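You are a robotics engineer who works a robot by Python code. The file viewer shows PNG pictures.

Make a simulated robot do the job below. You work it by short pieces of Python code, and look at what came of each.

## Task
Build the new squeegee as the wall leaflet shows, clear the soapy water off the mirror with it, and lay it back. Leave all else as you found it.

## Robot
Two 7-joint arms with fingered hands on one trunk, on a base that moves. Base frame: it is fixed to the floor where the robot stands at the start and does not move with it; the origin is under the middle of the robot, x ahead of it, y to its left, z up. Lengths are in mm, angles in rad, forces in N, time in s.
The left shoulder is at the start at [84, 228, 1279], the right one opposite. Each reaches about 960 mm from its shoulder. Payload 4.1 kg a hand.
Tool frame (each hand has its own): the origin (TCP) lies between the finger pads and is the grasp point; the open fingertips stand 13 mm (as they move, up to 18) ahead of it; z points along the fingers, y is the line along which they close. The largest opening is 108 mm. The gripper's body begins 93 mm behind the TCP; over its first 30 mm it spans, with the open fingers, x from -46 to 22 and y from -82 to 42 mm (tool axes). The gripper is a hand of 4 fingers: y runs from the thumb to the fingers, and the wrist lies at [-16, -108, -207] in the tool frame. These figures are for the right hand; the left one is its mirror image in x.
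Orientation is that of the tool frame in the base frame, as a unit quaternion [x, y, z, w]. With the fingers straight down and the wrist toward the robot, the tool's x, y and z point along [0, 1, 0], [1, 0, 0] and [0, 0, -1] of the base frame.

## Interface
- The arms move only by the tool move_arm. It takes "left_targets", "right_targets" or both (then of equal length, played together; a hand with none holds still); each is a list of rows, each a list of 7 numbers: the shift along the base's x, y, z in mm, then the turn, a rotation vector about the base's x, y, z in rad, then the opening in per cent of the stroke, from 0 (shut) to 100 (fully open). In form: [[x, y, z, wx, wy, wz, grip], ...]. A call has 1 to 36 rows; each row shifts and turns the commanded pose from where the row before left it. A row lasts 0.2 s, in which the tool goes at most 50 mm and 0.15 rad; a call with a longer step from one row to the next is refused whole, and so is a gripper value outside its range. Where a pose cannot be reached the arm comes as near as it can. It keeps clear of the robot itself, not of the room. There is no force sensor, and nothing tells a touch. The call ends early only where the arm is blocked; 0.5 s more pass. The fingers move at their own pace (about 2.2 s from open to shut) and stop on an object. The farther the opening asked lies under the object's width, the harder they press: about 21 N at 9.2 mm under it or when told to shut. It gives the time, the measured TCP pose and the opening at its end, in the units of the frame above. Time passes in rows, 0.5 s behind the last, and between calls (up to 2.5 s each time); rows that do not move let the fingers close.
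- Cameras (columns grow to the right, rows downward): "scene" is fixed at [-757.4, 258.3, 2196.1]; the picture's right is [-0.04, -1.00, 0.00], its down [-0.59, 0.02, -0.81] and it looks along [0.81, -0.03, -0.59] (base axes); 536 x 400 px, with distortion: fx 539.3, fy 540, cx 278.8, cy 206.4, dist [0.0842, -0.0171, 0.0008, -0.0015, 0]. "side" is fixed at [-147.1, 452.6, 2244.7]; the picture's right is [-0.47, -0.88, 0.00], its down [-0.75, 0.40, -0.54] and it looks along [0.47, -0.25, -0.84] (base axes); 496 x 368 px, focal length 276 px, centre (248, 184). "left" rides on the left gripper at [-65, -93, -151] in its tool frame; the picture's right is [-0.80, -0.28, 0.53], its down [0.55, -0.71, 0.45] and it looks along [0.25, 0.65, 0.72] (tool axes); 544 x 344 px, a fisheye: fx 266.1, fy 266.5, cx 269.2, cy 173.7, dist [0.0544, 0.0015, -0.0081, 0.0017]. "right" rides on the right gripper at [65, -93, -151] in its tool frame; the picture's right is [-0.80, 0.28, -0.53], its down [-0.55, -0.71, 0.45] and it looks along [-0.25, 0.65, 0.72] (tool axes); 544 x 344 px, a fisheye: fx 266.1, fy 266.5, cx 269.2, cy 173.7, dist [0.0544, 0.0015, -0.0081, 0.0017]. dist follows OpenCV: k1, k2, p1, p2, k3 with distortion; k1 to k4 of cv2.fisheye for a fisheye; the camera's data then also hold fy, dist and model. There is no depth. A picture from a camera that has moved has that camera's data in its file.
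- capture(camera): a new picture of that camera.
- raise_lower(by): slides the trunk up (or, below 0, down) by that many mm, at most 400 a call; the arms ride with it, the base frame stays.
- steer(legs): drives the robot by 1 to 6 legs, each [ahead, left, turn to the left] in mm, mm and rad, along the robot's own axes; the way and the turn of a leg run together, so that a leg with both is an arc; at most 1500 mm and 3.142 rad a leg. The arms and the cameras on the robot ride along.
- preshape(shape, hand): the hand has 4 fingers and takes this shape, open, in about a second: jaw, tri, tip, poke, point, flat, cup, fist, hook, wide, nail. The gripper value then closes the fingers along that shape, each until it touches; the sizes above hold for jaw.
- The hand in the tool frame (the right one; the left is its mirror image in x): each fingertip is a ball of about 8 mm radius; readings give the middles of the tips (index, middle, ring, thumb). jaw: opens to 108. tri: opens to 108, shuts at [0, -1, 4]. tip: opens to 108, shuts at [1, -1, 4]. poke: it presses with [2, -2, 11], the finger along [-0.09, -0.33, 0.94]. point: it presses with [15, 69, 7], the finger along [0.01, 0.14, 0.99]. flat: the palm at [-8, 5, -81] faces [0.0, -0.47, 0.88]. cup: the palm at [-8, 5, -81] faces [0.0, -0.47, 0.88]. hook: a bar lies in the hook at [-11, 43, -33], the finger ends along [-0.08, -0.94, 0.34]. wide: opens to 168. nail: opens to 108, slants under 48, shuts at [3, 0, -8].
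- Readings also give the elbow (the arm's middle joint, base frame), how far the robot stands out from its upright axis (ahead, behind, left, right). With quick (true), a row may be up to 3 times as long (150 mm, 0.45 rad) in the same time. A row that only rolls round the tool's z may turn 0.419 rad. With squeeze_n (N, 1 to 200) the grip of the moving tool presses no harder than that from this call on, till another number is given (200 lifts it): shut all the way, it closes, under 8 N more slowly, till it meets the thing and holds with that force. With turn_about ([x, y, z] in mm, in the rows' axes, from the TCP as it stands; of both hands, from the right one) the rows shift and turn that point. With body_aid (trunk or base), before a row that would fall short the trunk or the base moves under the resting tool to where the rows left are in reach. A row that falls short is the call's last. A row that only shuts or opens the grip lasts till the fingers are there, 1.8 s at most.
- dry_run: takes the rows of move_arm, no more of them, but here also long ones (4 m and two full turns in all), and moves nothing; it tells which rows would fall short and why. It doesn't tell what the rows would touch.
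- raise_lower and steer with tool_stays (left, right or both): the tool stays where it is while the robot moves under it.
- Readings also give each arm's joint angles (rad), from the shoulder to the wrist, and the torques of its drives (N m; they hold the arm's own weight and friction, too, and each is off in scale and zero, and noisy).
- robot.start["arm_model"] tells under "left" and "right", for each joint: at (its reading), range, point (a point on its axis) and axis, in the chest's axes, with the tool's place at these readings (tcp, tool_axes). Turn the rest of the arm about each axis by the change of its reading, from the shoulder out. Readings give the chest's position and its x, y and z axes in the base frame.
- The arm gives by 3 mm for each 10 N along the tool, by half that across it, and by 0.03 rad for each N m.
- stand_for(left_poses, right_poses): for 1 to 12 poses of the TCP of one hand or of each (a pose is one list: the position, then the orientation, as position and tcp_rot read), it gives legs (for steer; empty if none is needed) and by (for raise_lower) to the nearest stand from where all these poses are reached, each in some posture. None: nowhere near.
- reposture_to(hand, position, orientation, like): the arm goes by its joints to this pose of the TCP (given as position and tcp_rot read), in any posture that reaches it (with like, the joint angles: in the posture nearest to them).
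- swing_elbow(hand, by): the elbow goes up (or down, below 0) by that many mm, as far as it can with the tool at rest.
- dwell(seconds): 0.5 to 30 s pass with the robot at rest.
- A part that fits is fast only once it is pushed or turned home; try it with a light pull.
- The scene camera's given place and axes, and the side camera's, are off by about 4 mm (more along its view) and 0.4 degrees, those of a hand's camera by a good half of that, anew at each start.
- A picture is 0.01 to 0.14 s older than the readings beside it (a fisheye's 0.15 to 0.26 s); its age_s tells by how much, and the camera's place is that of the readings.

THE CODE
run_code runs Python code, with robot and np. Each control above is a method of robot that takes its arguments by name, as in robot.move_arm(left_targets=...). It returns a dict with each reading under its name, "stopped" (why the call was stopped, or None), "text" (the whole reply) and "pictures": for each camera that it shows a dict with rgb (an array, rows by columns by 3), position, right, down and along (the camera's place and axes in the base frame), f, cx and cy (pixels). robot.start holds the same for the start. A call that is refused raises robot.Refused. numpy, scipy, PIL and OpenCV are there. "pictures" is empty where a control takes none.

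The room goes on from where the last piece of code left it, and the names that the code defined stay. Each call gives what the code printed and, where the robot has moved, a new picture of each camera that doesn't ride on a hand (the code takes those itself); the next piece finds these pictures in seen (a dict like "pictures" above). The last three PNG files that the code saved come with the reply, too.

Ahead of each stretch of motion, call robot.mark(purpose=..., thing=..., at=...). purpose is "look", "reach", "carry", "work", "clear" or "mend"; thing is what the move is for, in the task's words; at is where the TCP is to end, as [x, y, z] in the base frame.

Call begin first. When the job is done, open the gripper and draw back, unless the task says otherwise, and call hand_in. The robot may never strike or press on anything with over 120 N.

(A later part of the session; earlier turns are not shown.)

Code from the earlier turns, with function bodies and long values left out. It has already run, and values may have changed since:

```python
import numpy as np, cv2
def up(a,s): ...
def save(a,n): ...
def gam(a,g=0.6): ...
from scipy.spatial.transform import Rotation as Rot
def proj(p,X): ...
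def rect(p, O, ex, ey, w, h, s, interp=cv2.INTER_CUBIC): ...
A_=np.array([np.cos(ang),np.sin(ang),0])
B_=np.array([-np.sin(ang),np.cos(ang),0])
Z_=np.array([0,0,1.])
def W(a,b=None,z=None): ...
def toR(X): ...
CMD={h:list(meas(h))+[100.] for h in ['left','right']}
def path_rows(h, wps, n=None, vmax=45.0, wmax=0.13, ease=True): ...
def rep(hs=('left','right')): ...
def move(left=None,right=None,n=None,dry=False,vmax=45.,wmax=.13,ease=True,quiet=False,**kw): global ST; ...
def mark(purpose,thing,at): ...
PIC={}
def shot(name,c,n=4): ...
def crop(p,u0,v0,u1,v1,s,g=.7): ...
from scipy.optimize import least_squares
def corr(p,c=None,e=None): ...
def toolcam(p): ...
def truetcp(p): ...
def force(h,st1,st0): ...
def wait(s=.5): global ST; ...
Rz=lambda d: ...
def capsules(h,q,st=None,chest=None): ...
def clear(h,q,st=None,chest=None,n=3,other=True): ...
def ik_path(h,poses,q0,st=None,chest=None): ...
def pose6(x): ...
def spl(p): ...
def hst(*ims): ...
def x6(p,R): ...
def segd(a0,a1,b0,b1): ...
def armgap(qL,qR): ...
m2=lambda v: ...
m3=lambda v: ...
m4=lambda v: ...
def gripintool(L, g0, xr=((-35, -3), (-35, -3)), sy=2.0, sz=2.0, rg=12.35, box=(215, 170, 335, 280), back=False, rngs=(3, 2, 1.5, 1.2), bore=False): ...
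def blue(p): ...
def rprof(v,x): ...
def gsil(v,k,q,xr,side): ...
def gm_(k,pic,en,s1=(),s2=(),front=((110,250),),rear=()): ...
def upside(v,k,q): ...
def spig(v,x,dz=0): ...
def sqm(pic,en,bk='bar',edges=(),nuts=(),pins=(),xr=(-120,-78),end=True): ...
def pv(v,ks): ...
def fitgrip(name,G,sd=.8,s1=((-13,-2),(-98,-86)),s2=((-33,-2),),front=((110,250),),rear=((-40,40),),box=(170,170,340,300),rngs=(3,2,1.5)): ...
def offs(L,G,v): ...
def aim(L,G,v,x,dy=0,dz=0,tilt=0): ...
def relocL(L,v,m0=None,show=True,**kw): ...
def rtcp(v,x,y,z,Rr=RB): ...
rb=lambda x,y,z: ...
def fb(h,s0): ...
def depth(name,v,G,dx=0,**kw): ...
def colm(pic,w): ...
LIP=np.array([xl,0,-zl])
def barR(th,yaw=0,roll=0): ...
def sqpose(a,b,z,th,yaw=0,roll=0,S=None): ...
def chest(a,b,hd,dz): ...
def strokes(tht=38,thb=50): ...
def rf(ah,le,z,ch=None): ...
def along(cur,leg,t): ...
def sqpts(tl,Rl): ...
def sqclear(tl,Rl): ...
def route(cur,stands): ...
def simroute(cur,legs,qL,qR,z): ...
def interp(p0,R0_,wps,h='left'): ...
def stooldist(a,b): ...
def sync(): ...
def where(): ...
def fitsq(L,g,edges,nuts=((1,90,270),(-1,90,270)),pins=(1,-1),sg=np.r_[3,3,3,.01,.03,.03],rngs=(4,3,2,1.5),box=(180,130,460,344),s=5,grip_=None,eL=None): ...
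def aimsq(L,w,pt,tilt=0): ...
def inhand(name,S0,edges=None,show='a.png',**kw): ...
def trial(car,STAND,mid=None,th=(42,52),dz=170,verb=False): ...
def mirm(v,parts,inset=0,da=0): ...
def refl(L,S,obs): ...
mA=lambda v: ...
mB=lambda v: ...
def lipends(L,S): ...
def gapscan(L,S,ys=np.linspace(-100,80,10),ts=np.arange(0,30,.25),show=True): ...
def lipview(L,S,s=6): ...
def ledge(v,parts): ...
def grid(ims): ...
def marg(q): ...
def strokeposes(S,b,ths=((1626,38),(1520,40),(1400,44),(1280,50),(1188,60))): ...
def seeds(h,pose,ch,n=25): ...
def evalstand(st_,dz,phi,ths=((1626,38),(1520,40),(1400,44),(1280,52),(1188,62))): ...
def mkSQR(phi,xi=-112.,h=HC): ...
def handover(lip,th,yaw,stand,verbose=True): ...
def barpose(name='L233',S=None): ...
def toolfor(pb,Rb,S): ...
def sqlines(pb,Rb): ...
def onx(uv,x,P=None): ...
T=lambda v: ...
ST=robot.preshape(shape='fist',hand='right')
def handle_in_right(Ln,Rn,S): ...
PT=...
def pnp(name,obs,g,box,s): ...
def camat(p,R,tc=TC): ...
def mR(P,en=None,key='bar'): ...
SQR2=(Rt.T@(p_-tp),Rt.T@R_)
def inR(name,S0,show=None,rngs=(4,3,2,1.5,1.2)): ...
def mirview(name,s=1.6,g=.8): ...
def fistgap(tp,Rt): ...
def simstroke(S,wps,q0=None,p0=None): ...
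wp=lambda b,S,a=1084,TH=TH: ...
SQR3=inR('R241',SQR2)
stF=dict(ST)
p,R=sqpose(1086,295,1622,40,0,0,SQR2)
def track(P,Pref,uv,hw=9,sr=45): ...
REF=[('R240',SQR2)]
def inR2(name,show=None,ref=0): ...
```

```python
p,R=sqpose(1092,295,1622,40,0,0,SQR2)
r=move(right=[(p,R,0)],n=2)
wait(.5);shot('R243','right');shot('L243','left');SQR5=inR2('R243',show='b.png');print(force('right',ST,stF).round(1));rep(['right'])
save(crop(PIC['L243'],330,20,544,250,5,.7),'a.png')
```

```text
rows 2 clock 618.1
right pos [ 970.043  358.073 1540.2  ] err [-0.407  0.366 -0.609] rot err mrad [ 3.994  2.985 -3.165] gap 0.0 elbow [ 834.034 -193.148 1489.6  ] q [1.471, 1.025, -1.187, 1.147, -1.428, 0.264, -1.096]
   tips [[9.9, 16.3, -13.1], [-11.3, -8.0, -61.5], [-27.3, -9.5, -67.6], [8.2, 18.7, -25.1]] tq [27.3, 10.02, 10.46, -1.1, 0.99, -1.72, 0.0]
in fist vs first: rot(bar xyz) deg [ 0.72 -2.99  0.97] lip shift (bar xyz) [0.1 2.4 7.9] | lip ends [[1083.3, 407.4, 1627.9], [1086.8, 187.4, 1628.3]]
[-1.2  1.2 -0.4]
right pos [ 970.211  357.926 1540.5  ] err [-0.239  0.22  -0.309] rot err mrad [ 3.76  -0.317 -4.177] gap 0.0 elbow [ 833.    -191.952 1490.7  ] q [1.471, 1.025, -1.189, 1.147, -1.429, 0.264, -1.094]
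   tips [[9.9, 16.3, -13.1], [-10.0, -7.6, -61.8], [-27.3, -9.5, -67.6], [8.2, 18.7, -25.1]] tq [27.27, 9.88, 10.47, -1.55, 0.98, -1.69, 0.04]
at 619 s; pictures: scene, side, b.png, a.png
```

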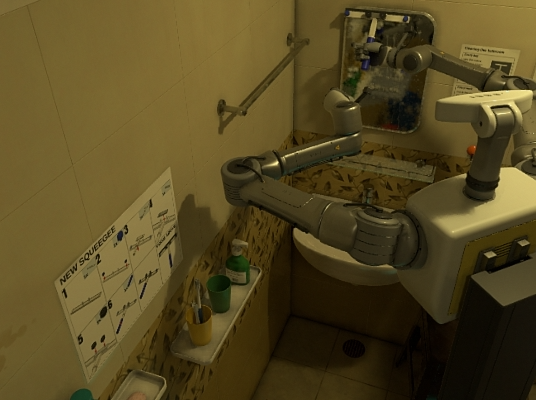

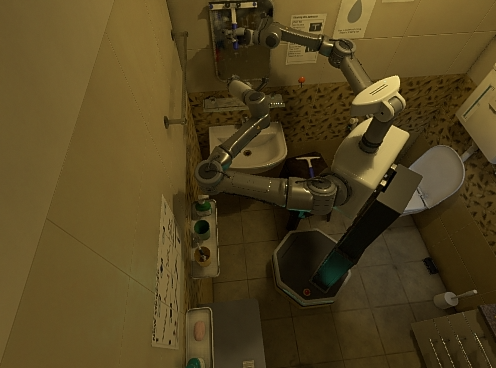

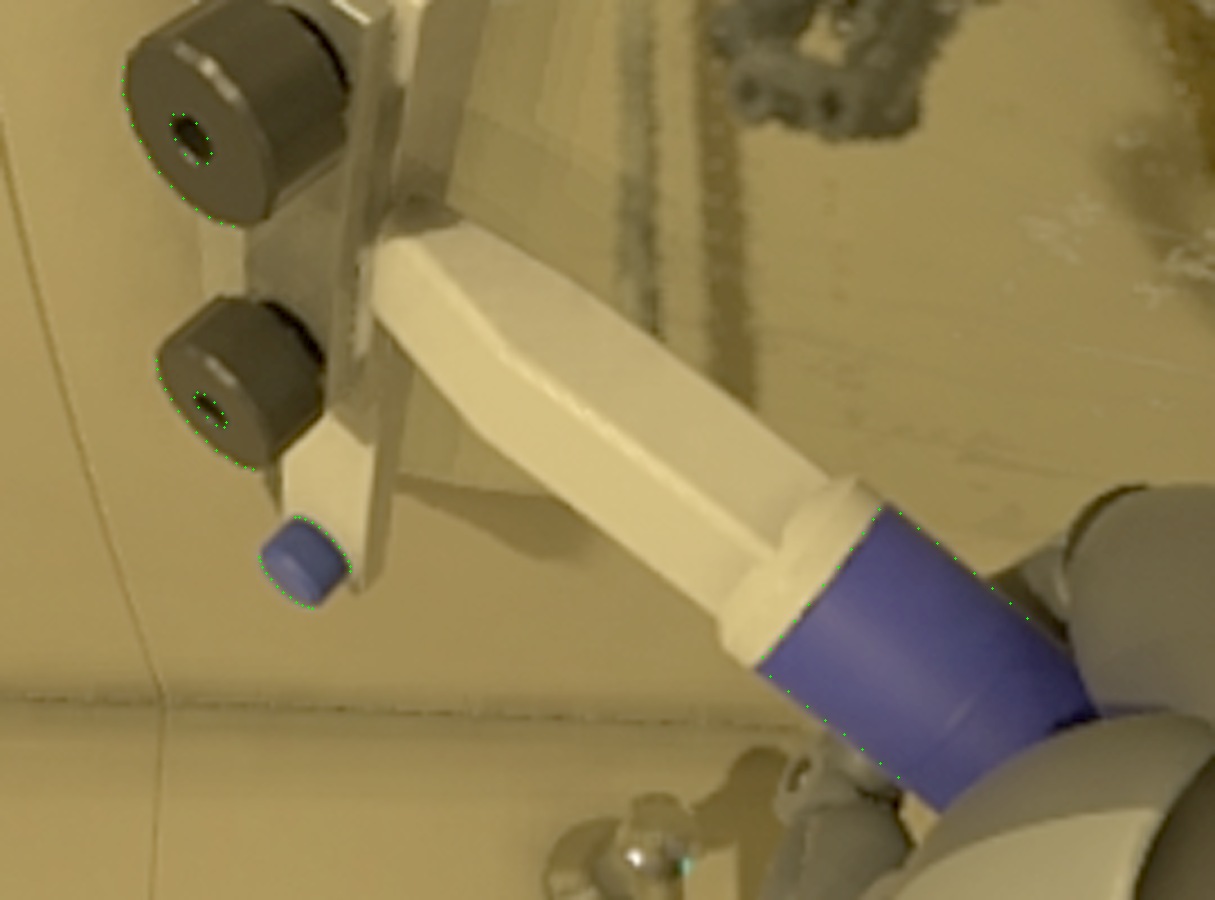

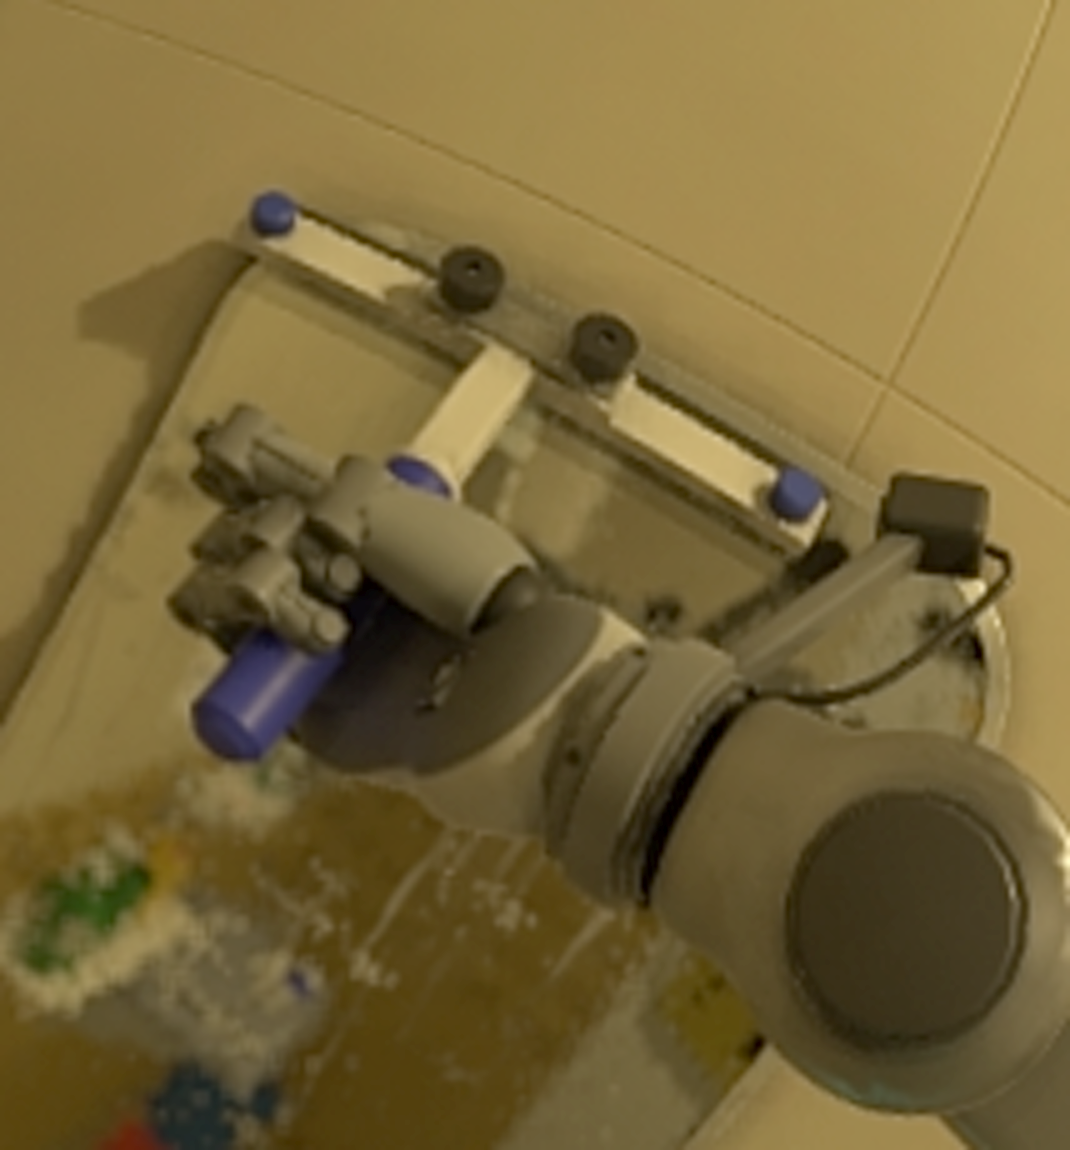

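```python
def loaded(d,rx=.7,rz=.9,S0=None):
    S0=S0 or SQR2;piv=np.array([-129,0,4.5]);R=S0[1]@Rot.from_rotvec(np.radians([rx,-d,rz])).as_matrix();return S0[0]+S0[1]@piv-R@piv,R
def lp(b,z,th,d,a=1085.,yaw=.9,roll=0): return (*sqpose(a-(b-297)*np.tan(np.radians(.9)),b,z,th,yaw,roll,loaded(d)),0)
wps=[lp(295,1590,40,8),lp(295,1460,40,8)]
print(toR(lp(295,1628,37,3)[0]),toR(CMD['right'][0]))
simstroke(loaded(8),wps)
mark('work','mirror: left stroke with the squeegee',wps[-1][0])
r=move(right=wps,vmax=18,wmax=.04)
wait(.5);shot('R244','right');shot('L244','left');shot('SC3','scene');shot('SD3','side');SQR6=inR2('R244',show='b.png');print(force('right',ST,stF).round(1));rep(['right'])
save(hst(*[gam(mirview(n,1.7)) for n in('L240','L244','SC3')]),'a.png')
```

```text
[ 969.544  356.065 1541.718] [ 970.45   357.706 1540.809]
0 [1079.  297. 1622.] [ 1.44  1.01 -1.17  1.13 -1.38  0.28 -1.12] 0.001 [(42, 'wrist', 'mirror')] (50, 'mirror') (239, 'palm', 'wrist') [ 837. -189. 1479.]
2 [1085.  295. 1549.] [ 1.36  1.01 -1.19  1.17 -1.39  0.21 -1.04] 0.000 [(44, 'wrist', 'mirror')] (55, 'mirror') (234, 'palm', 'wrist') [ 840. -195. 1454.]
4 [1085.  295. 1475.] [ 1.23  0.96 -1.16  1.17 -1.38  0.12 -1.14] 0.000 [(46, 'wrist', 'mirror')] (55, 'mirror') (244, 'palm', 'wrist') [ 839. -195. 1406.]
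5 [1085.  295. 1460.] [ 1.19  0.94 -1.13  1.16 -1.37  0.11 -1.18] 0.000 [(47, 'wrist', 'mirror')] (55, 'mirror') (249, 'palm', 'wrist') [ 838. -195. 1393.]
rows 13 clock 621.9
right pos [ 968.134  357.718 1380.4  ] err [ 0.439  1.709 -0.519] rot err mrad [ 2.583 -9.582 -3.836] gap 0.0 elbow [ 837.055 -197.852 1400.6  ] q [1.218, 0.955, -1.171, 1.175, -1.419, 0.089, -1.112]
   tips [[9.9, 16.3, -13.1], [-10.0, -7.6, -61.8], [-27.3, -9.5, -67.6], [8.2, 18.7, -25.1]] tq [25.63, 12.46, 10.41, -1.32, 1.39, -1.34, 0.38]
track res [ 0.  -0.2 10.5 47.9 -1.3 -0.7 -0.3 -0.5]
in fist vs first: rot(bar xyz) deg [-1.65 -6.73  3.06] lip shift (bar xyz) [-0.2  4.3 21.7] | lip ends [[1083.0, 408.7, 1455.7], [1085.1, 189.1, 1467.4]]
[-0.1  7.9  0.1]
right pos [ 968.264  357.664 1380.4  ] err [ 0.57   1.655 -0.519] rot err mrad [ 2.583 -9.582 -3.836] gap 0.0 elbow [ 837.055 -197.852 1400.6  ] q [1.218, 0.955, -1.171, 1.175, -1.419, 0.089, -1.112]
   tips [[9.9, 16.3, -13.1], [-10.0, -7.6, -61.8], [-27.3, -9.5, -67.6], [8.2, 18.7, -25.1]] tq [25.42, 12.19, 10.53, -1.36, 1.47, -1.45, 0.35]
at 622 s; pictures: scene, side, b.png, a.png
```

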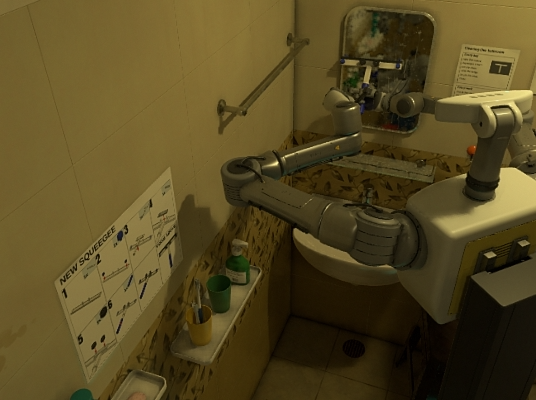

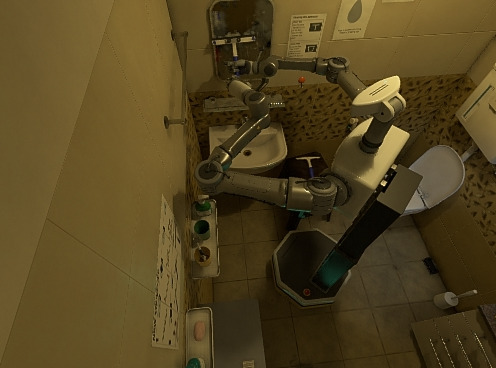

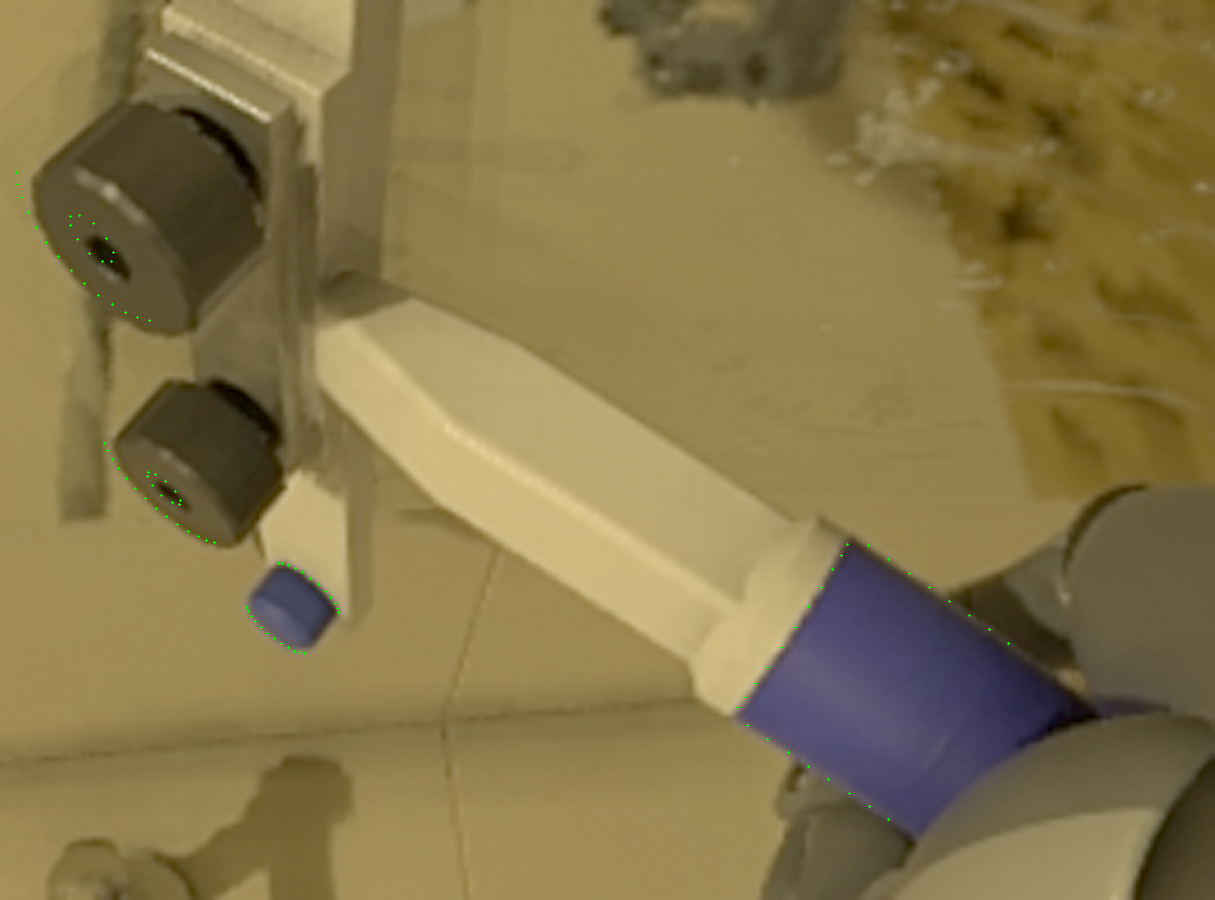

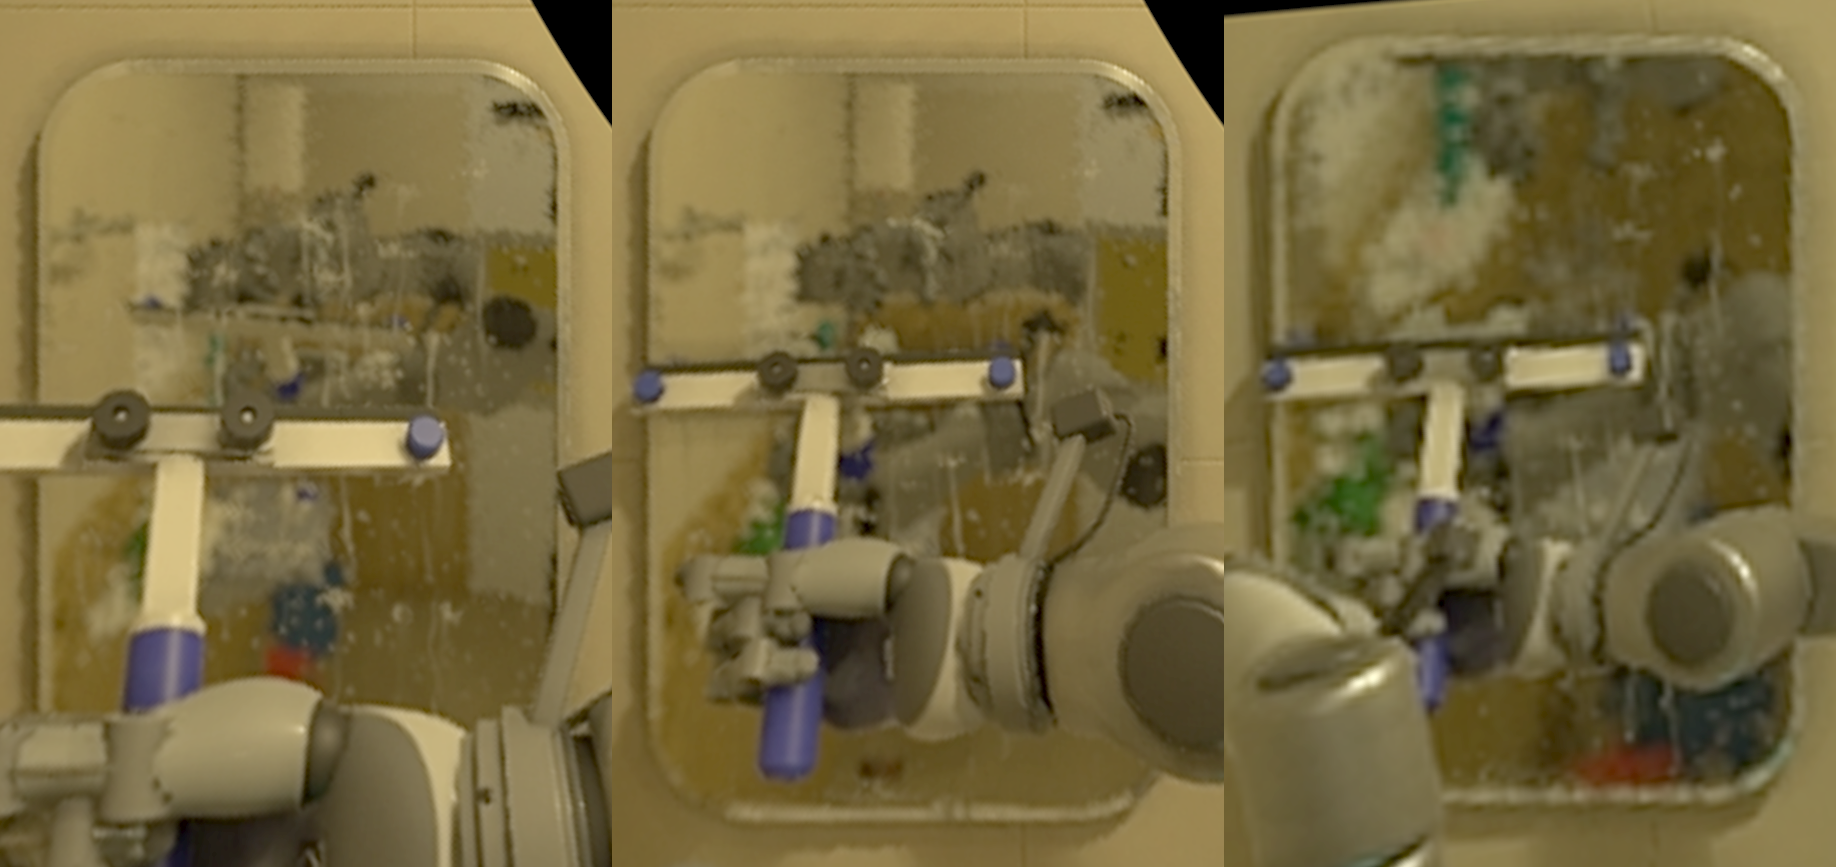

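```python
Rr=PIC['R244'];tp,Rt=truetcp(Rr);g=x6(tp+Rt@SQR6[0],Rt@SQR6[1])
g=pnp('R244',dict(nn=(108,258),nf=(170,494),pf=(280,618),gc1=(790,630)),g,np.array([90,0]),4.5)
p_,R_=pose6(g);SQR6=inR('R244',(Rt.T@(p_-tp),Rt.T@R_),show='b.png',rngs=(2.5,2,1.5,1.2));REF.append(('R244',SQR6))
def mv(name,s,z0=1660,h=260,b0=420,w=340):
    P=PIC[name];q=corr(P) if 'hand' in P else P
    return rect(q,W(1084,b0,z0),-B_,-Z_,w,h,s)
def stretch(im,lo=2,hi=99):
    a,b=np.percentile(im,[lo,hi]);return np.clip((im-a)/(b-a),0,1)*255
save(np.vstack([np.hstack([stretch(mv(n,2.6).astype(float)) for n in ns]) for ns in(('L240','L244'),('SC0','SC3'))]),'a.png')
```

```text
pnp res [-0.3  0.2  0.6 -0.4 -0.4  0.2  0.   0. ]
in fist vs first: rot(bar xyz) deg [-1.71 -7.53  2.36] lip shift (bar xyz) [-0.3  7.1 21.1] | lip ends [[1084.3, 411.6, 1456.2], [1084.4, 191.8, 1466.1]]
at 622 s; pictures: b.png, a.png
```

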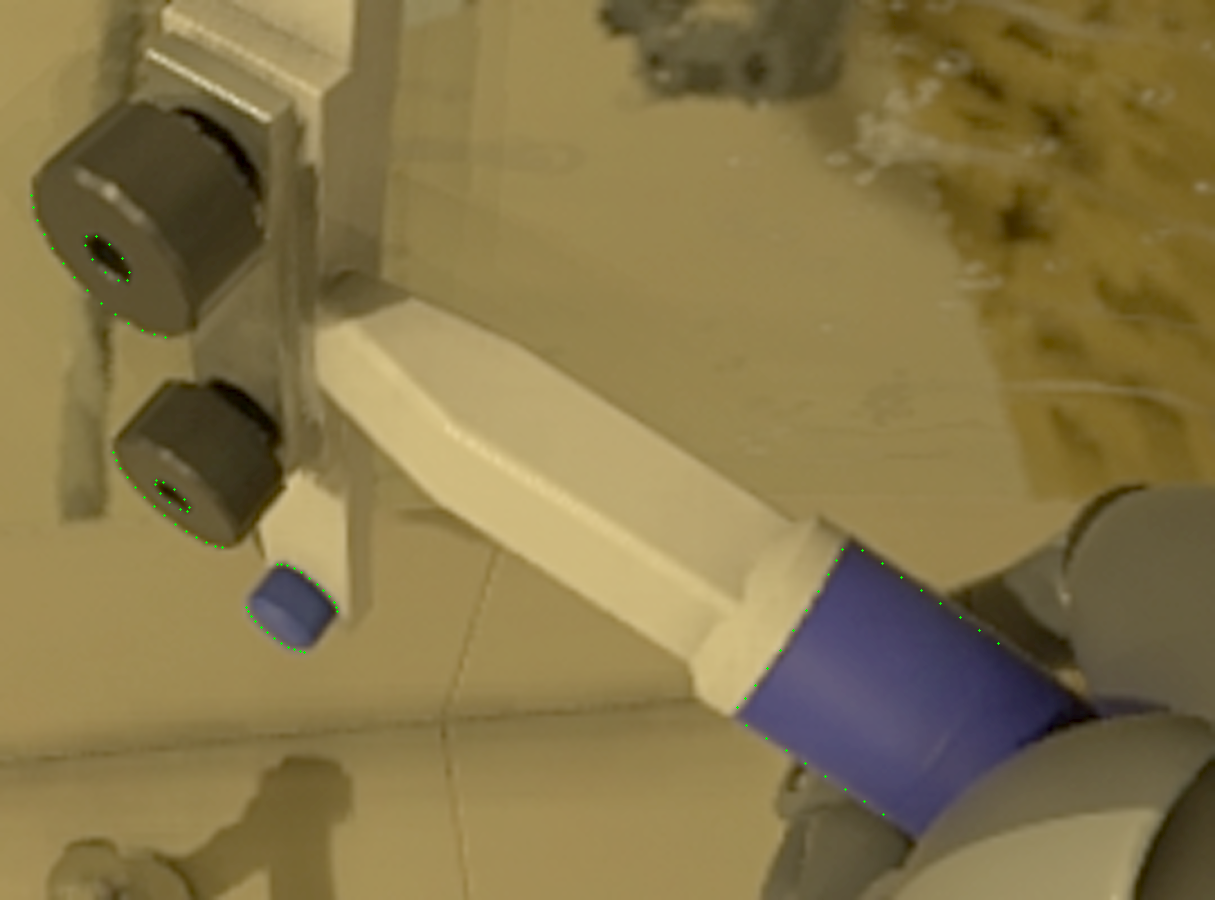

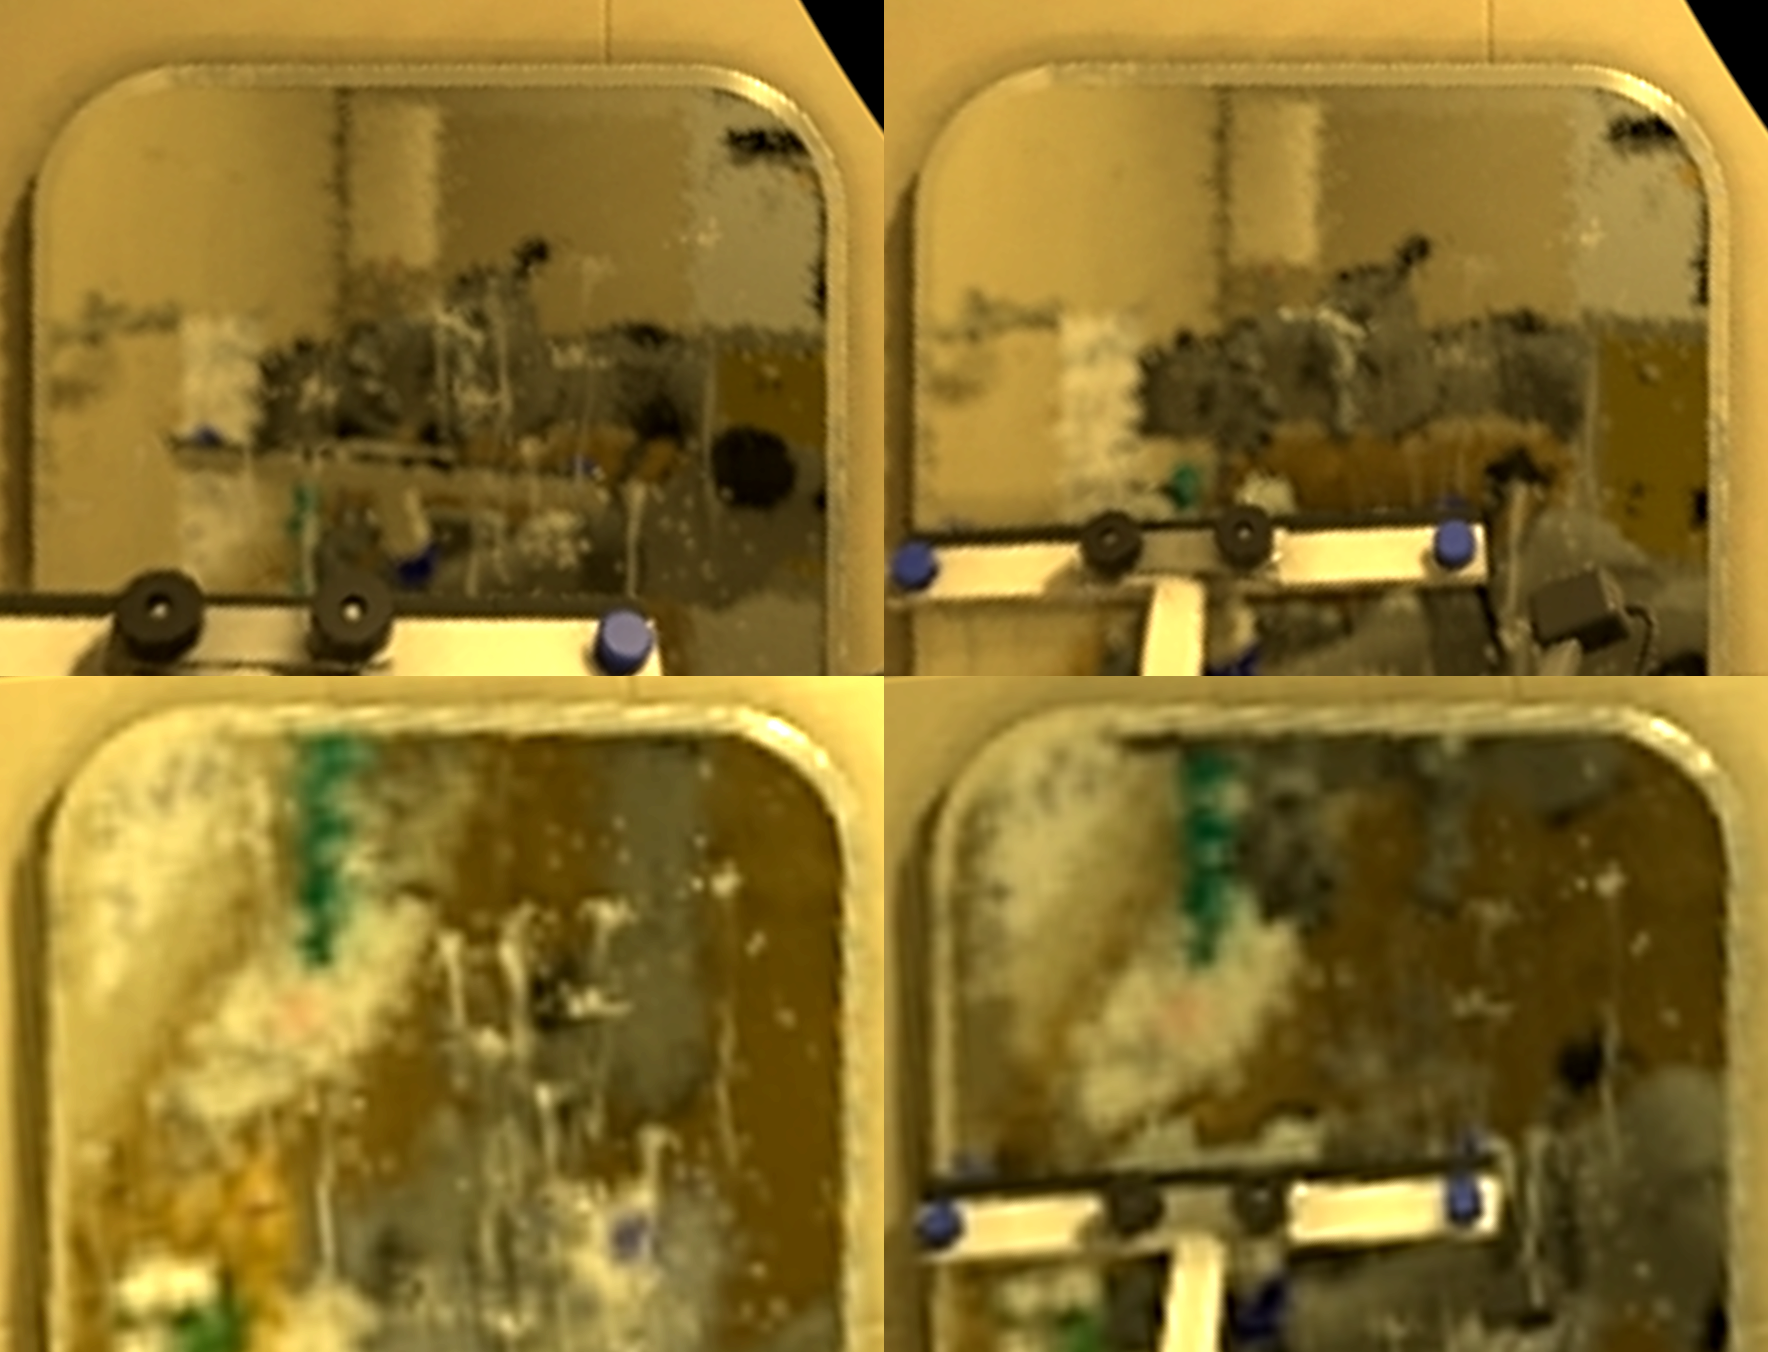

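```python
def enh(P,box,s,sig=12):
    im=crop(P,*box,s,1.).astype(np.float32).mean(2);l=np.log(im+5);h=l-cv2.GaussianBlur(l,(0,0),sig*s);return np.repeat(np.clip(128+h*700,0,255)[...,None],3,2).astype(np.uint8)
def drawl(im,P,box,s,lines,col):
    q=corr(P) if 'hand' in P else P
    for X,Y in lines:
        uv=(proj(q,np.linspace(X,Y,40))-box[:2]+.5)*s-.5
        for x,y in uv: cv2.circle(im,(int(round(x)),int(round(y))),1,col,-1)
    return im
def reflect(X,a0,yaw,b0=297):
    n=Rz(yaw)@A_;d=(X-W(a0,b0,0))@n;return X-2*d*n
ims=[]
for nm,S,a0,yw in(('R243',SQR5,1085,.9),('R244',SQR6,1084.3,0)):
    P=PIC[nm];tp,Rt=truetcp(P);T=lambda v:tp+Rt@(S[0]+S[1]@np.array(v,float));box=np.array([130,0,280,190])
    im=enh(P,box,6);im2=im.copy()
    Ls=[(reflect(T([x,-110,z]),a0,yw),reflect(T([x,110,z]),a0,yw)) for x,z in((-10,-8.6),(-10,0),(10,-8.6))]
    drawl(im2,P,box,6,Ls,(255,0,0));drawl(im2,P,box,6,[(W(1100,587,1200),W(1100,587,1800))],(0,255,0))
    ims.append(im2)
save(np.hstack(ims),'a.png')
```

```text
at 622 s; pictures: a.png
```

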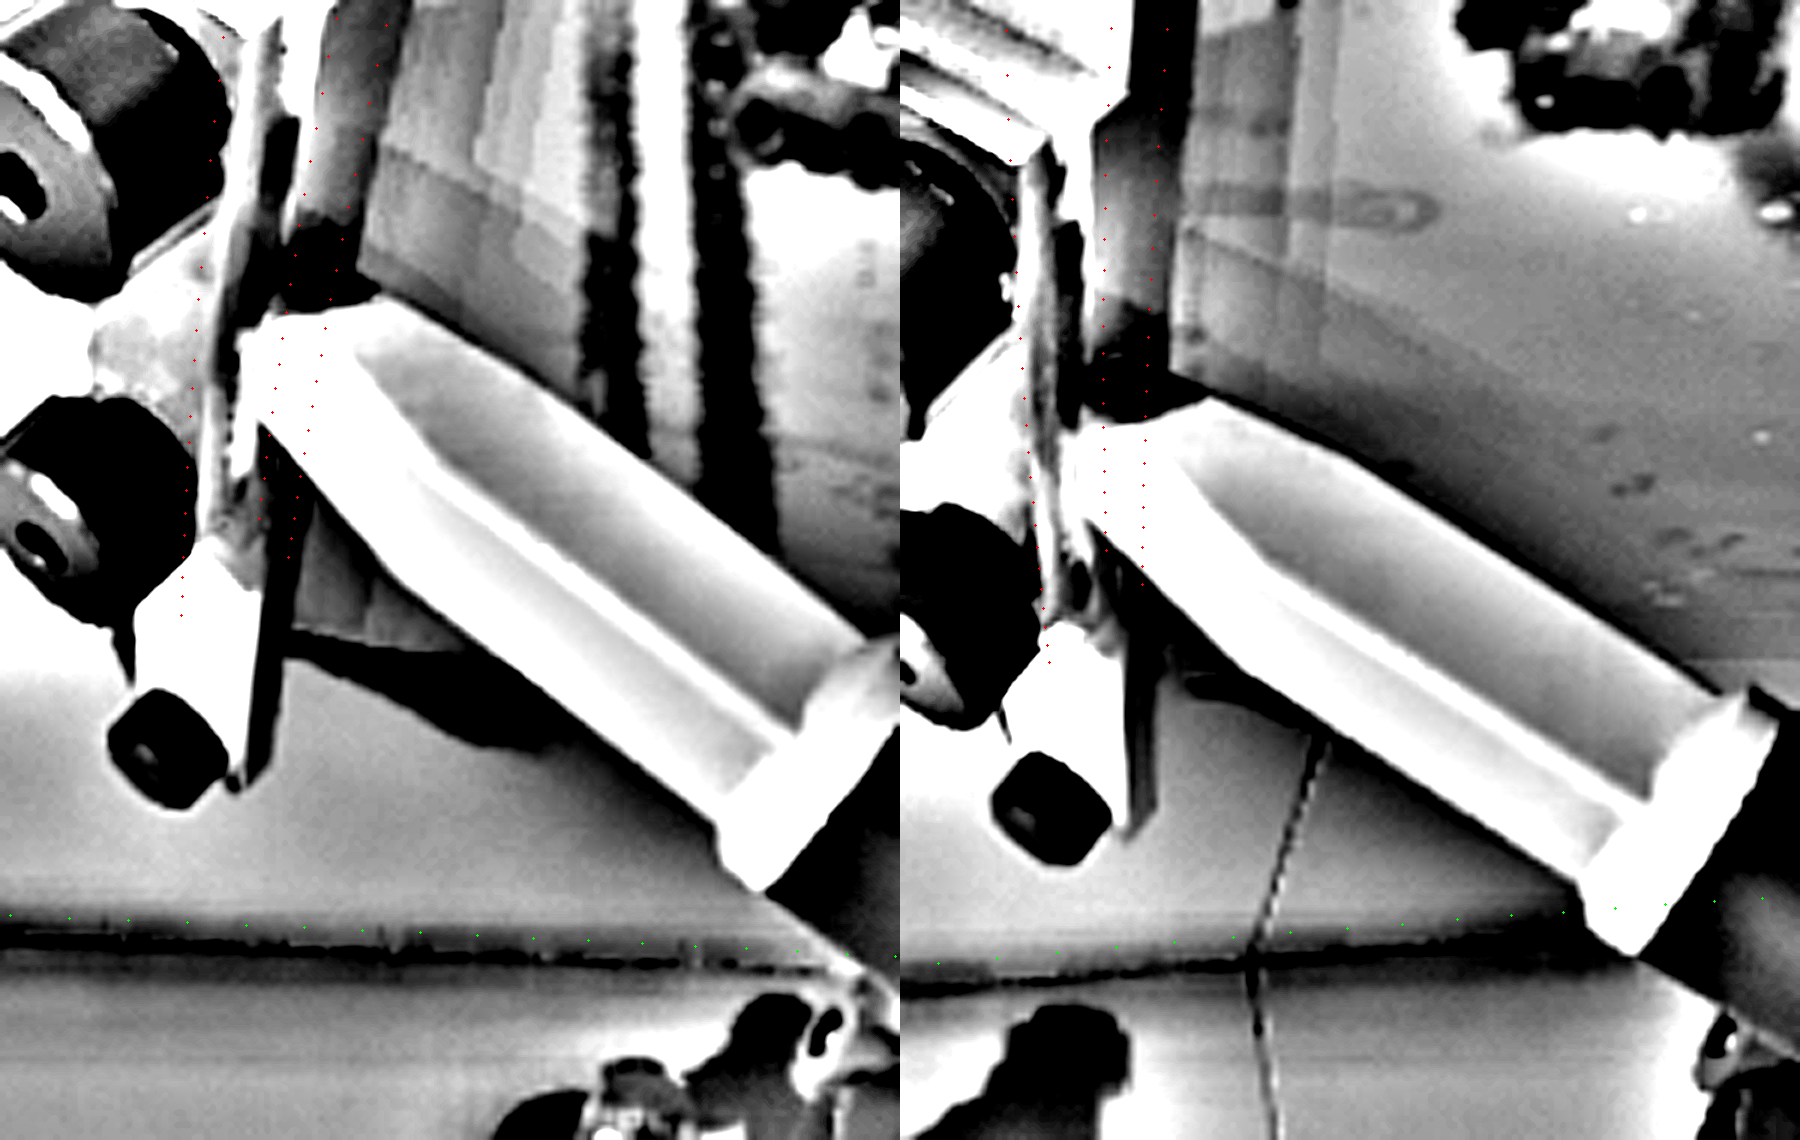

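```python
def lq(b,z,th,S,a=1084.5,yaw=.5,roll=0): return (*sqpose(a-(b-297)*np.tan(np.radians(.9)),b,z,th,yaw,roll,S),0)
tp,Rt=truetcp(PIC['R244']);Rb=Rt@SQR6[1];print('theta now',np.degrees(np.arcsin(toR(Rb[:,0])[0])),'cmd-true',toR(CMD['right'][0]-tp),np.degrees(Rot.from_matrix(CMD['right'][1]@Rt.T).as_rotvec()))
wps=[lq(298,1420,41,SQR6),lq(297,1300,45,SQR6),lq(297,1230,54,SQR6),lq(297,1192,62,SQR6)]
def simfine(S,wps,q0=None,p0=None,**kw):
    sv=CMD['right'];p,R=p0 or sv[:2];CMD['right']=[p,R,0];rows,_=path_rows('right',wps,**kw);CMD['right']=sv;ps=[]
    for r_ in rows: p=p+r_[:3];R=Rot.from_rotvec(r_[3:6]).as_matrix()@R;ps.append((p,R))
    o=ik_path('right',ps,ST['right_joint angles'] if q0 is None else q0);qL=np.array(ST['left_joint angles'])
    for i,((q,e),(p,R)) in enumerate(zip(o,ps)):
        if i%3==0 or i>=len(o)-3: print(i,toR(p+R@(S[0]+S[1]@LIP)).round(),q.round(2),'%.3f'%e,clear('right',q,n=2),fistgap(p,R),armgap(qL,q)[0][0])
    return o[-1][0],ps[-1]
q1,e1=simfine(SQR6,wps,vmax=18,wmax=.04)
# distance of the hand's parts to the rail itself
p,R=e1;rail=(W(989,0,1082),W(989,515,1082));cp=capsules('right',q1)
print({k:round(segd(a,b,*rail)-r_-3) for k,(a,b,r_) in cp.items()})
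for v in([9,45,-75],[-10,45,-78],[-28,42,-82],[-51,30,-95],[-40,10,-115],[9,52,-40],[-10,40,-35]): print(v,toR(p+R@np.array(v,float)).round())
```

```text
theta now 39.98238147519082 cmd-true [-0.422 -2.457 -0.532] [0.07  0.503 0.15 ]
0 [1085.  299. 1452.] [ 1.17  0.93 -1.11  1.17 -1.39  0.1  -1.19] 0.000 [(47, 'wrist', 'mirror'), (53, 'fore2', 'mirror')] (55, 'mirror') 250
3 [1085.  298. 1400.] [ 0.97  0.8  -0.86  1.12 -1.3   0.12 -1.49] 0.000 [(61, 'wrist', 'mirror'), (67, 'fore2', 'mirror')] (57, 'mirror') 270
6 [1085.  297. 1344.] [ 0.85  0.68 -0.7   1.07 -1.25  0.16 -1.71] 0.000 [(72, 'palm', 'mirror'), (76, 'wrist', 'glass')] (60, 'mirror') 294
9 [1085.  297. 1290.] [ 0.76  0.57 -0.58  1.02 -1.2   0.21 -1.89] 0.001 [(30, 'wrist', 'glass'), (36, 'fore2', 'glass')] (62, 'glass') 320
12 [1085.  297. 1239.] [ 0.72  0.52 -0.56  0.98 -1.15  0.24 -1.89] 0.000 [(18, 'wrist', 'glass'), (24, 'fore2', 'glass')] (31, 'glass') 337
15 [1085.  297. 1205.] [ 0.71  0.52 -0.58  0.97 -1.12  0.25 -1.81] 0.000 [(17, 'palm', 'glass'), (20, 'wrist', 'glass')] (18, 'glass') 344
16 [1085.  297. 1196.] [ 0.71  0.52 -0.59  0.97 -1.12  0.25 -1.79] 0.000 [(15, 'palm', 'glass'), (21, 'wrist', 'glass')] (15, 'glass') 345
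17 [1084.  297. 1192.] [ 0.71  0.52 -0.59  0.96 -1.11  0.26 -1.78] 0.000 [(14, 'palm', 'glass'), (21, 'wrist', 'glass')] (13, 'glass') 346
{'upper': 248, 'elbow': 246, 'fore1': 155, 'fore2': 31, 'wrist': 27, 'flange': 58, 'cam': 119, 'palm': 22}
[9, 45, -75] [ 983.  299. 1107.]
[-10, 45, -78] [ 967.  298. 1097.]
[-28, 42, -82] [ 950.  295. 1090.]
[-51, 30, -95] [ 925.  281. 1084.]
[-40, 10, -115] [ 927.  255. 1099.]
[9, 52, -40] [ 983.  335. 1113.]
[-10, 40, -35] [ 961.  337. 1115.]
at 622 s; pictures: none, as the robot has not moved
```

```python
wps=[lq(298,1420,41,SQR6),lq(297,1320,45,SQR6),lq(297,1255,52,SQR6)]
mark('work','mirror: left stroke with the squeegee',lq(297,1192,62,SQR6)[0])
r=move(right=wps,vmax=18,wmax=.04)
wait(.5);shot('R245','right');shot('L245','left');shot('SC4','scene');shot('SD4','side');SQR7=inR2('R245',show='b.png',ref=1);rep(['right']);print(clear('right',ST['right_joint angles']))
save(hst(*[gam(mirview(n,1.7)) for n in('L245','SC0','SC4')]),'a.png')
```

```text
rows 12 clock 625.5
right pos [ 953.127  357.914 1202.8  ] err [-1.125  1.702 -1.041] rot err mrad [-2.806 -6.653 -9.01 ] gap 0.0 elbow [ 756.59  -178.451 1207.3  ] q [0.745, 0.569, -0.621, 1.023, -1.194, 0.188, -1.794]
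   tips [[9.9, 16.3, -13.1], [-10.9, -7.3, -63.1], [-27.3, -9.5, -67.6], [7.2, 18.9, -25.6]] tq [24.62, 10.78, 8.35, 5.09, 0.92, -1.19, 0.03]
in fist vs first: rot(bar xyz) deg [-1.82 -5.1   2.46] lip shift (bar xyz) [-0.2  6.8 13.5] | lip ends [[1087.5, 408.8, 1248.2], [1087.8, 188.8, 1248.9]]
right pos [ 953.034  357.876 1202.8  ] err [-1.218  1.664 -1.041] rot err mrad [-1.712 -4.351 -9.404] gap 0.0 elbow [ 762.17  -175.718 1204.4  ] q [0.744, 0.569, -0.62, 1.023, -1.192, 0.19, -1.798]
   tips [[9.9, 16.3, -13.1], [-9.9, -6.9, -61.6], [-26.6, -10.9, -68.5], [7.2, 18.9, -25.6]] tq [23.73, 10.4, 8.43, 4.65, 1.09, -1.06, 0.12]
[(24, 'wrist', 'glass'), (31, 'fore2', 'glass'), (46, 'palm', 'glass')]
at 626 s; pictures: scene, side, b.png, a.png
```

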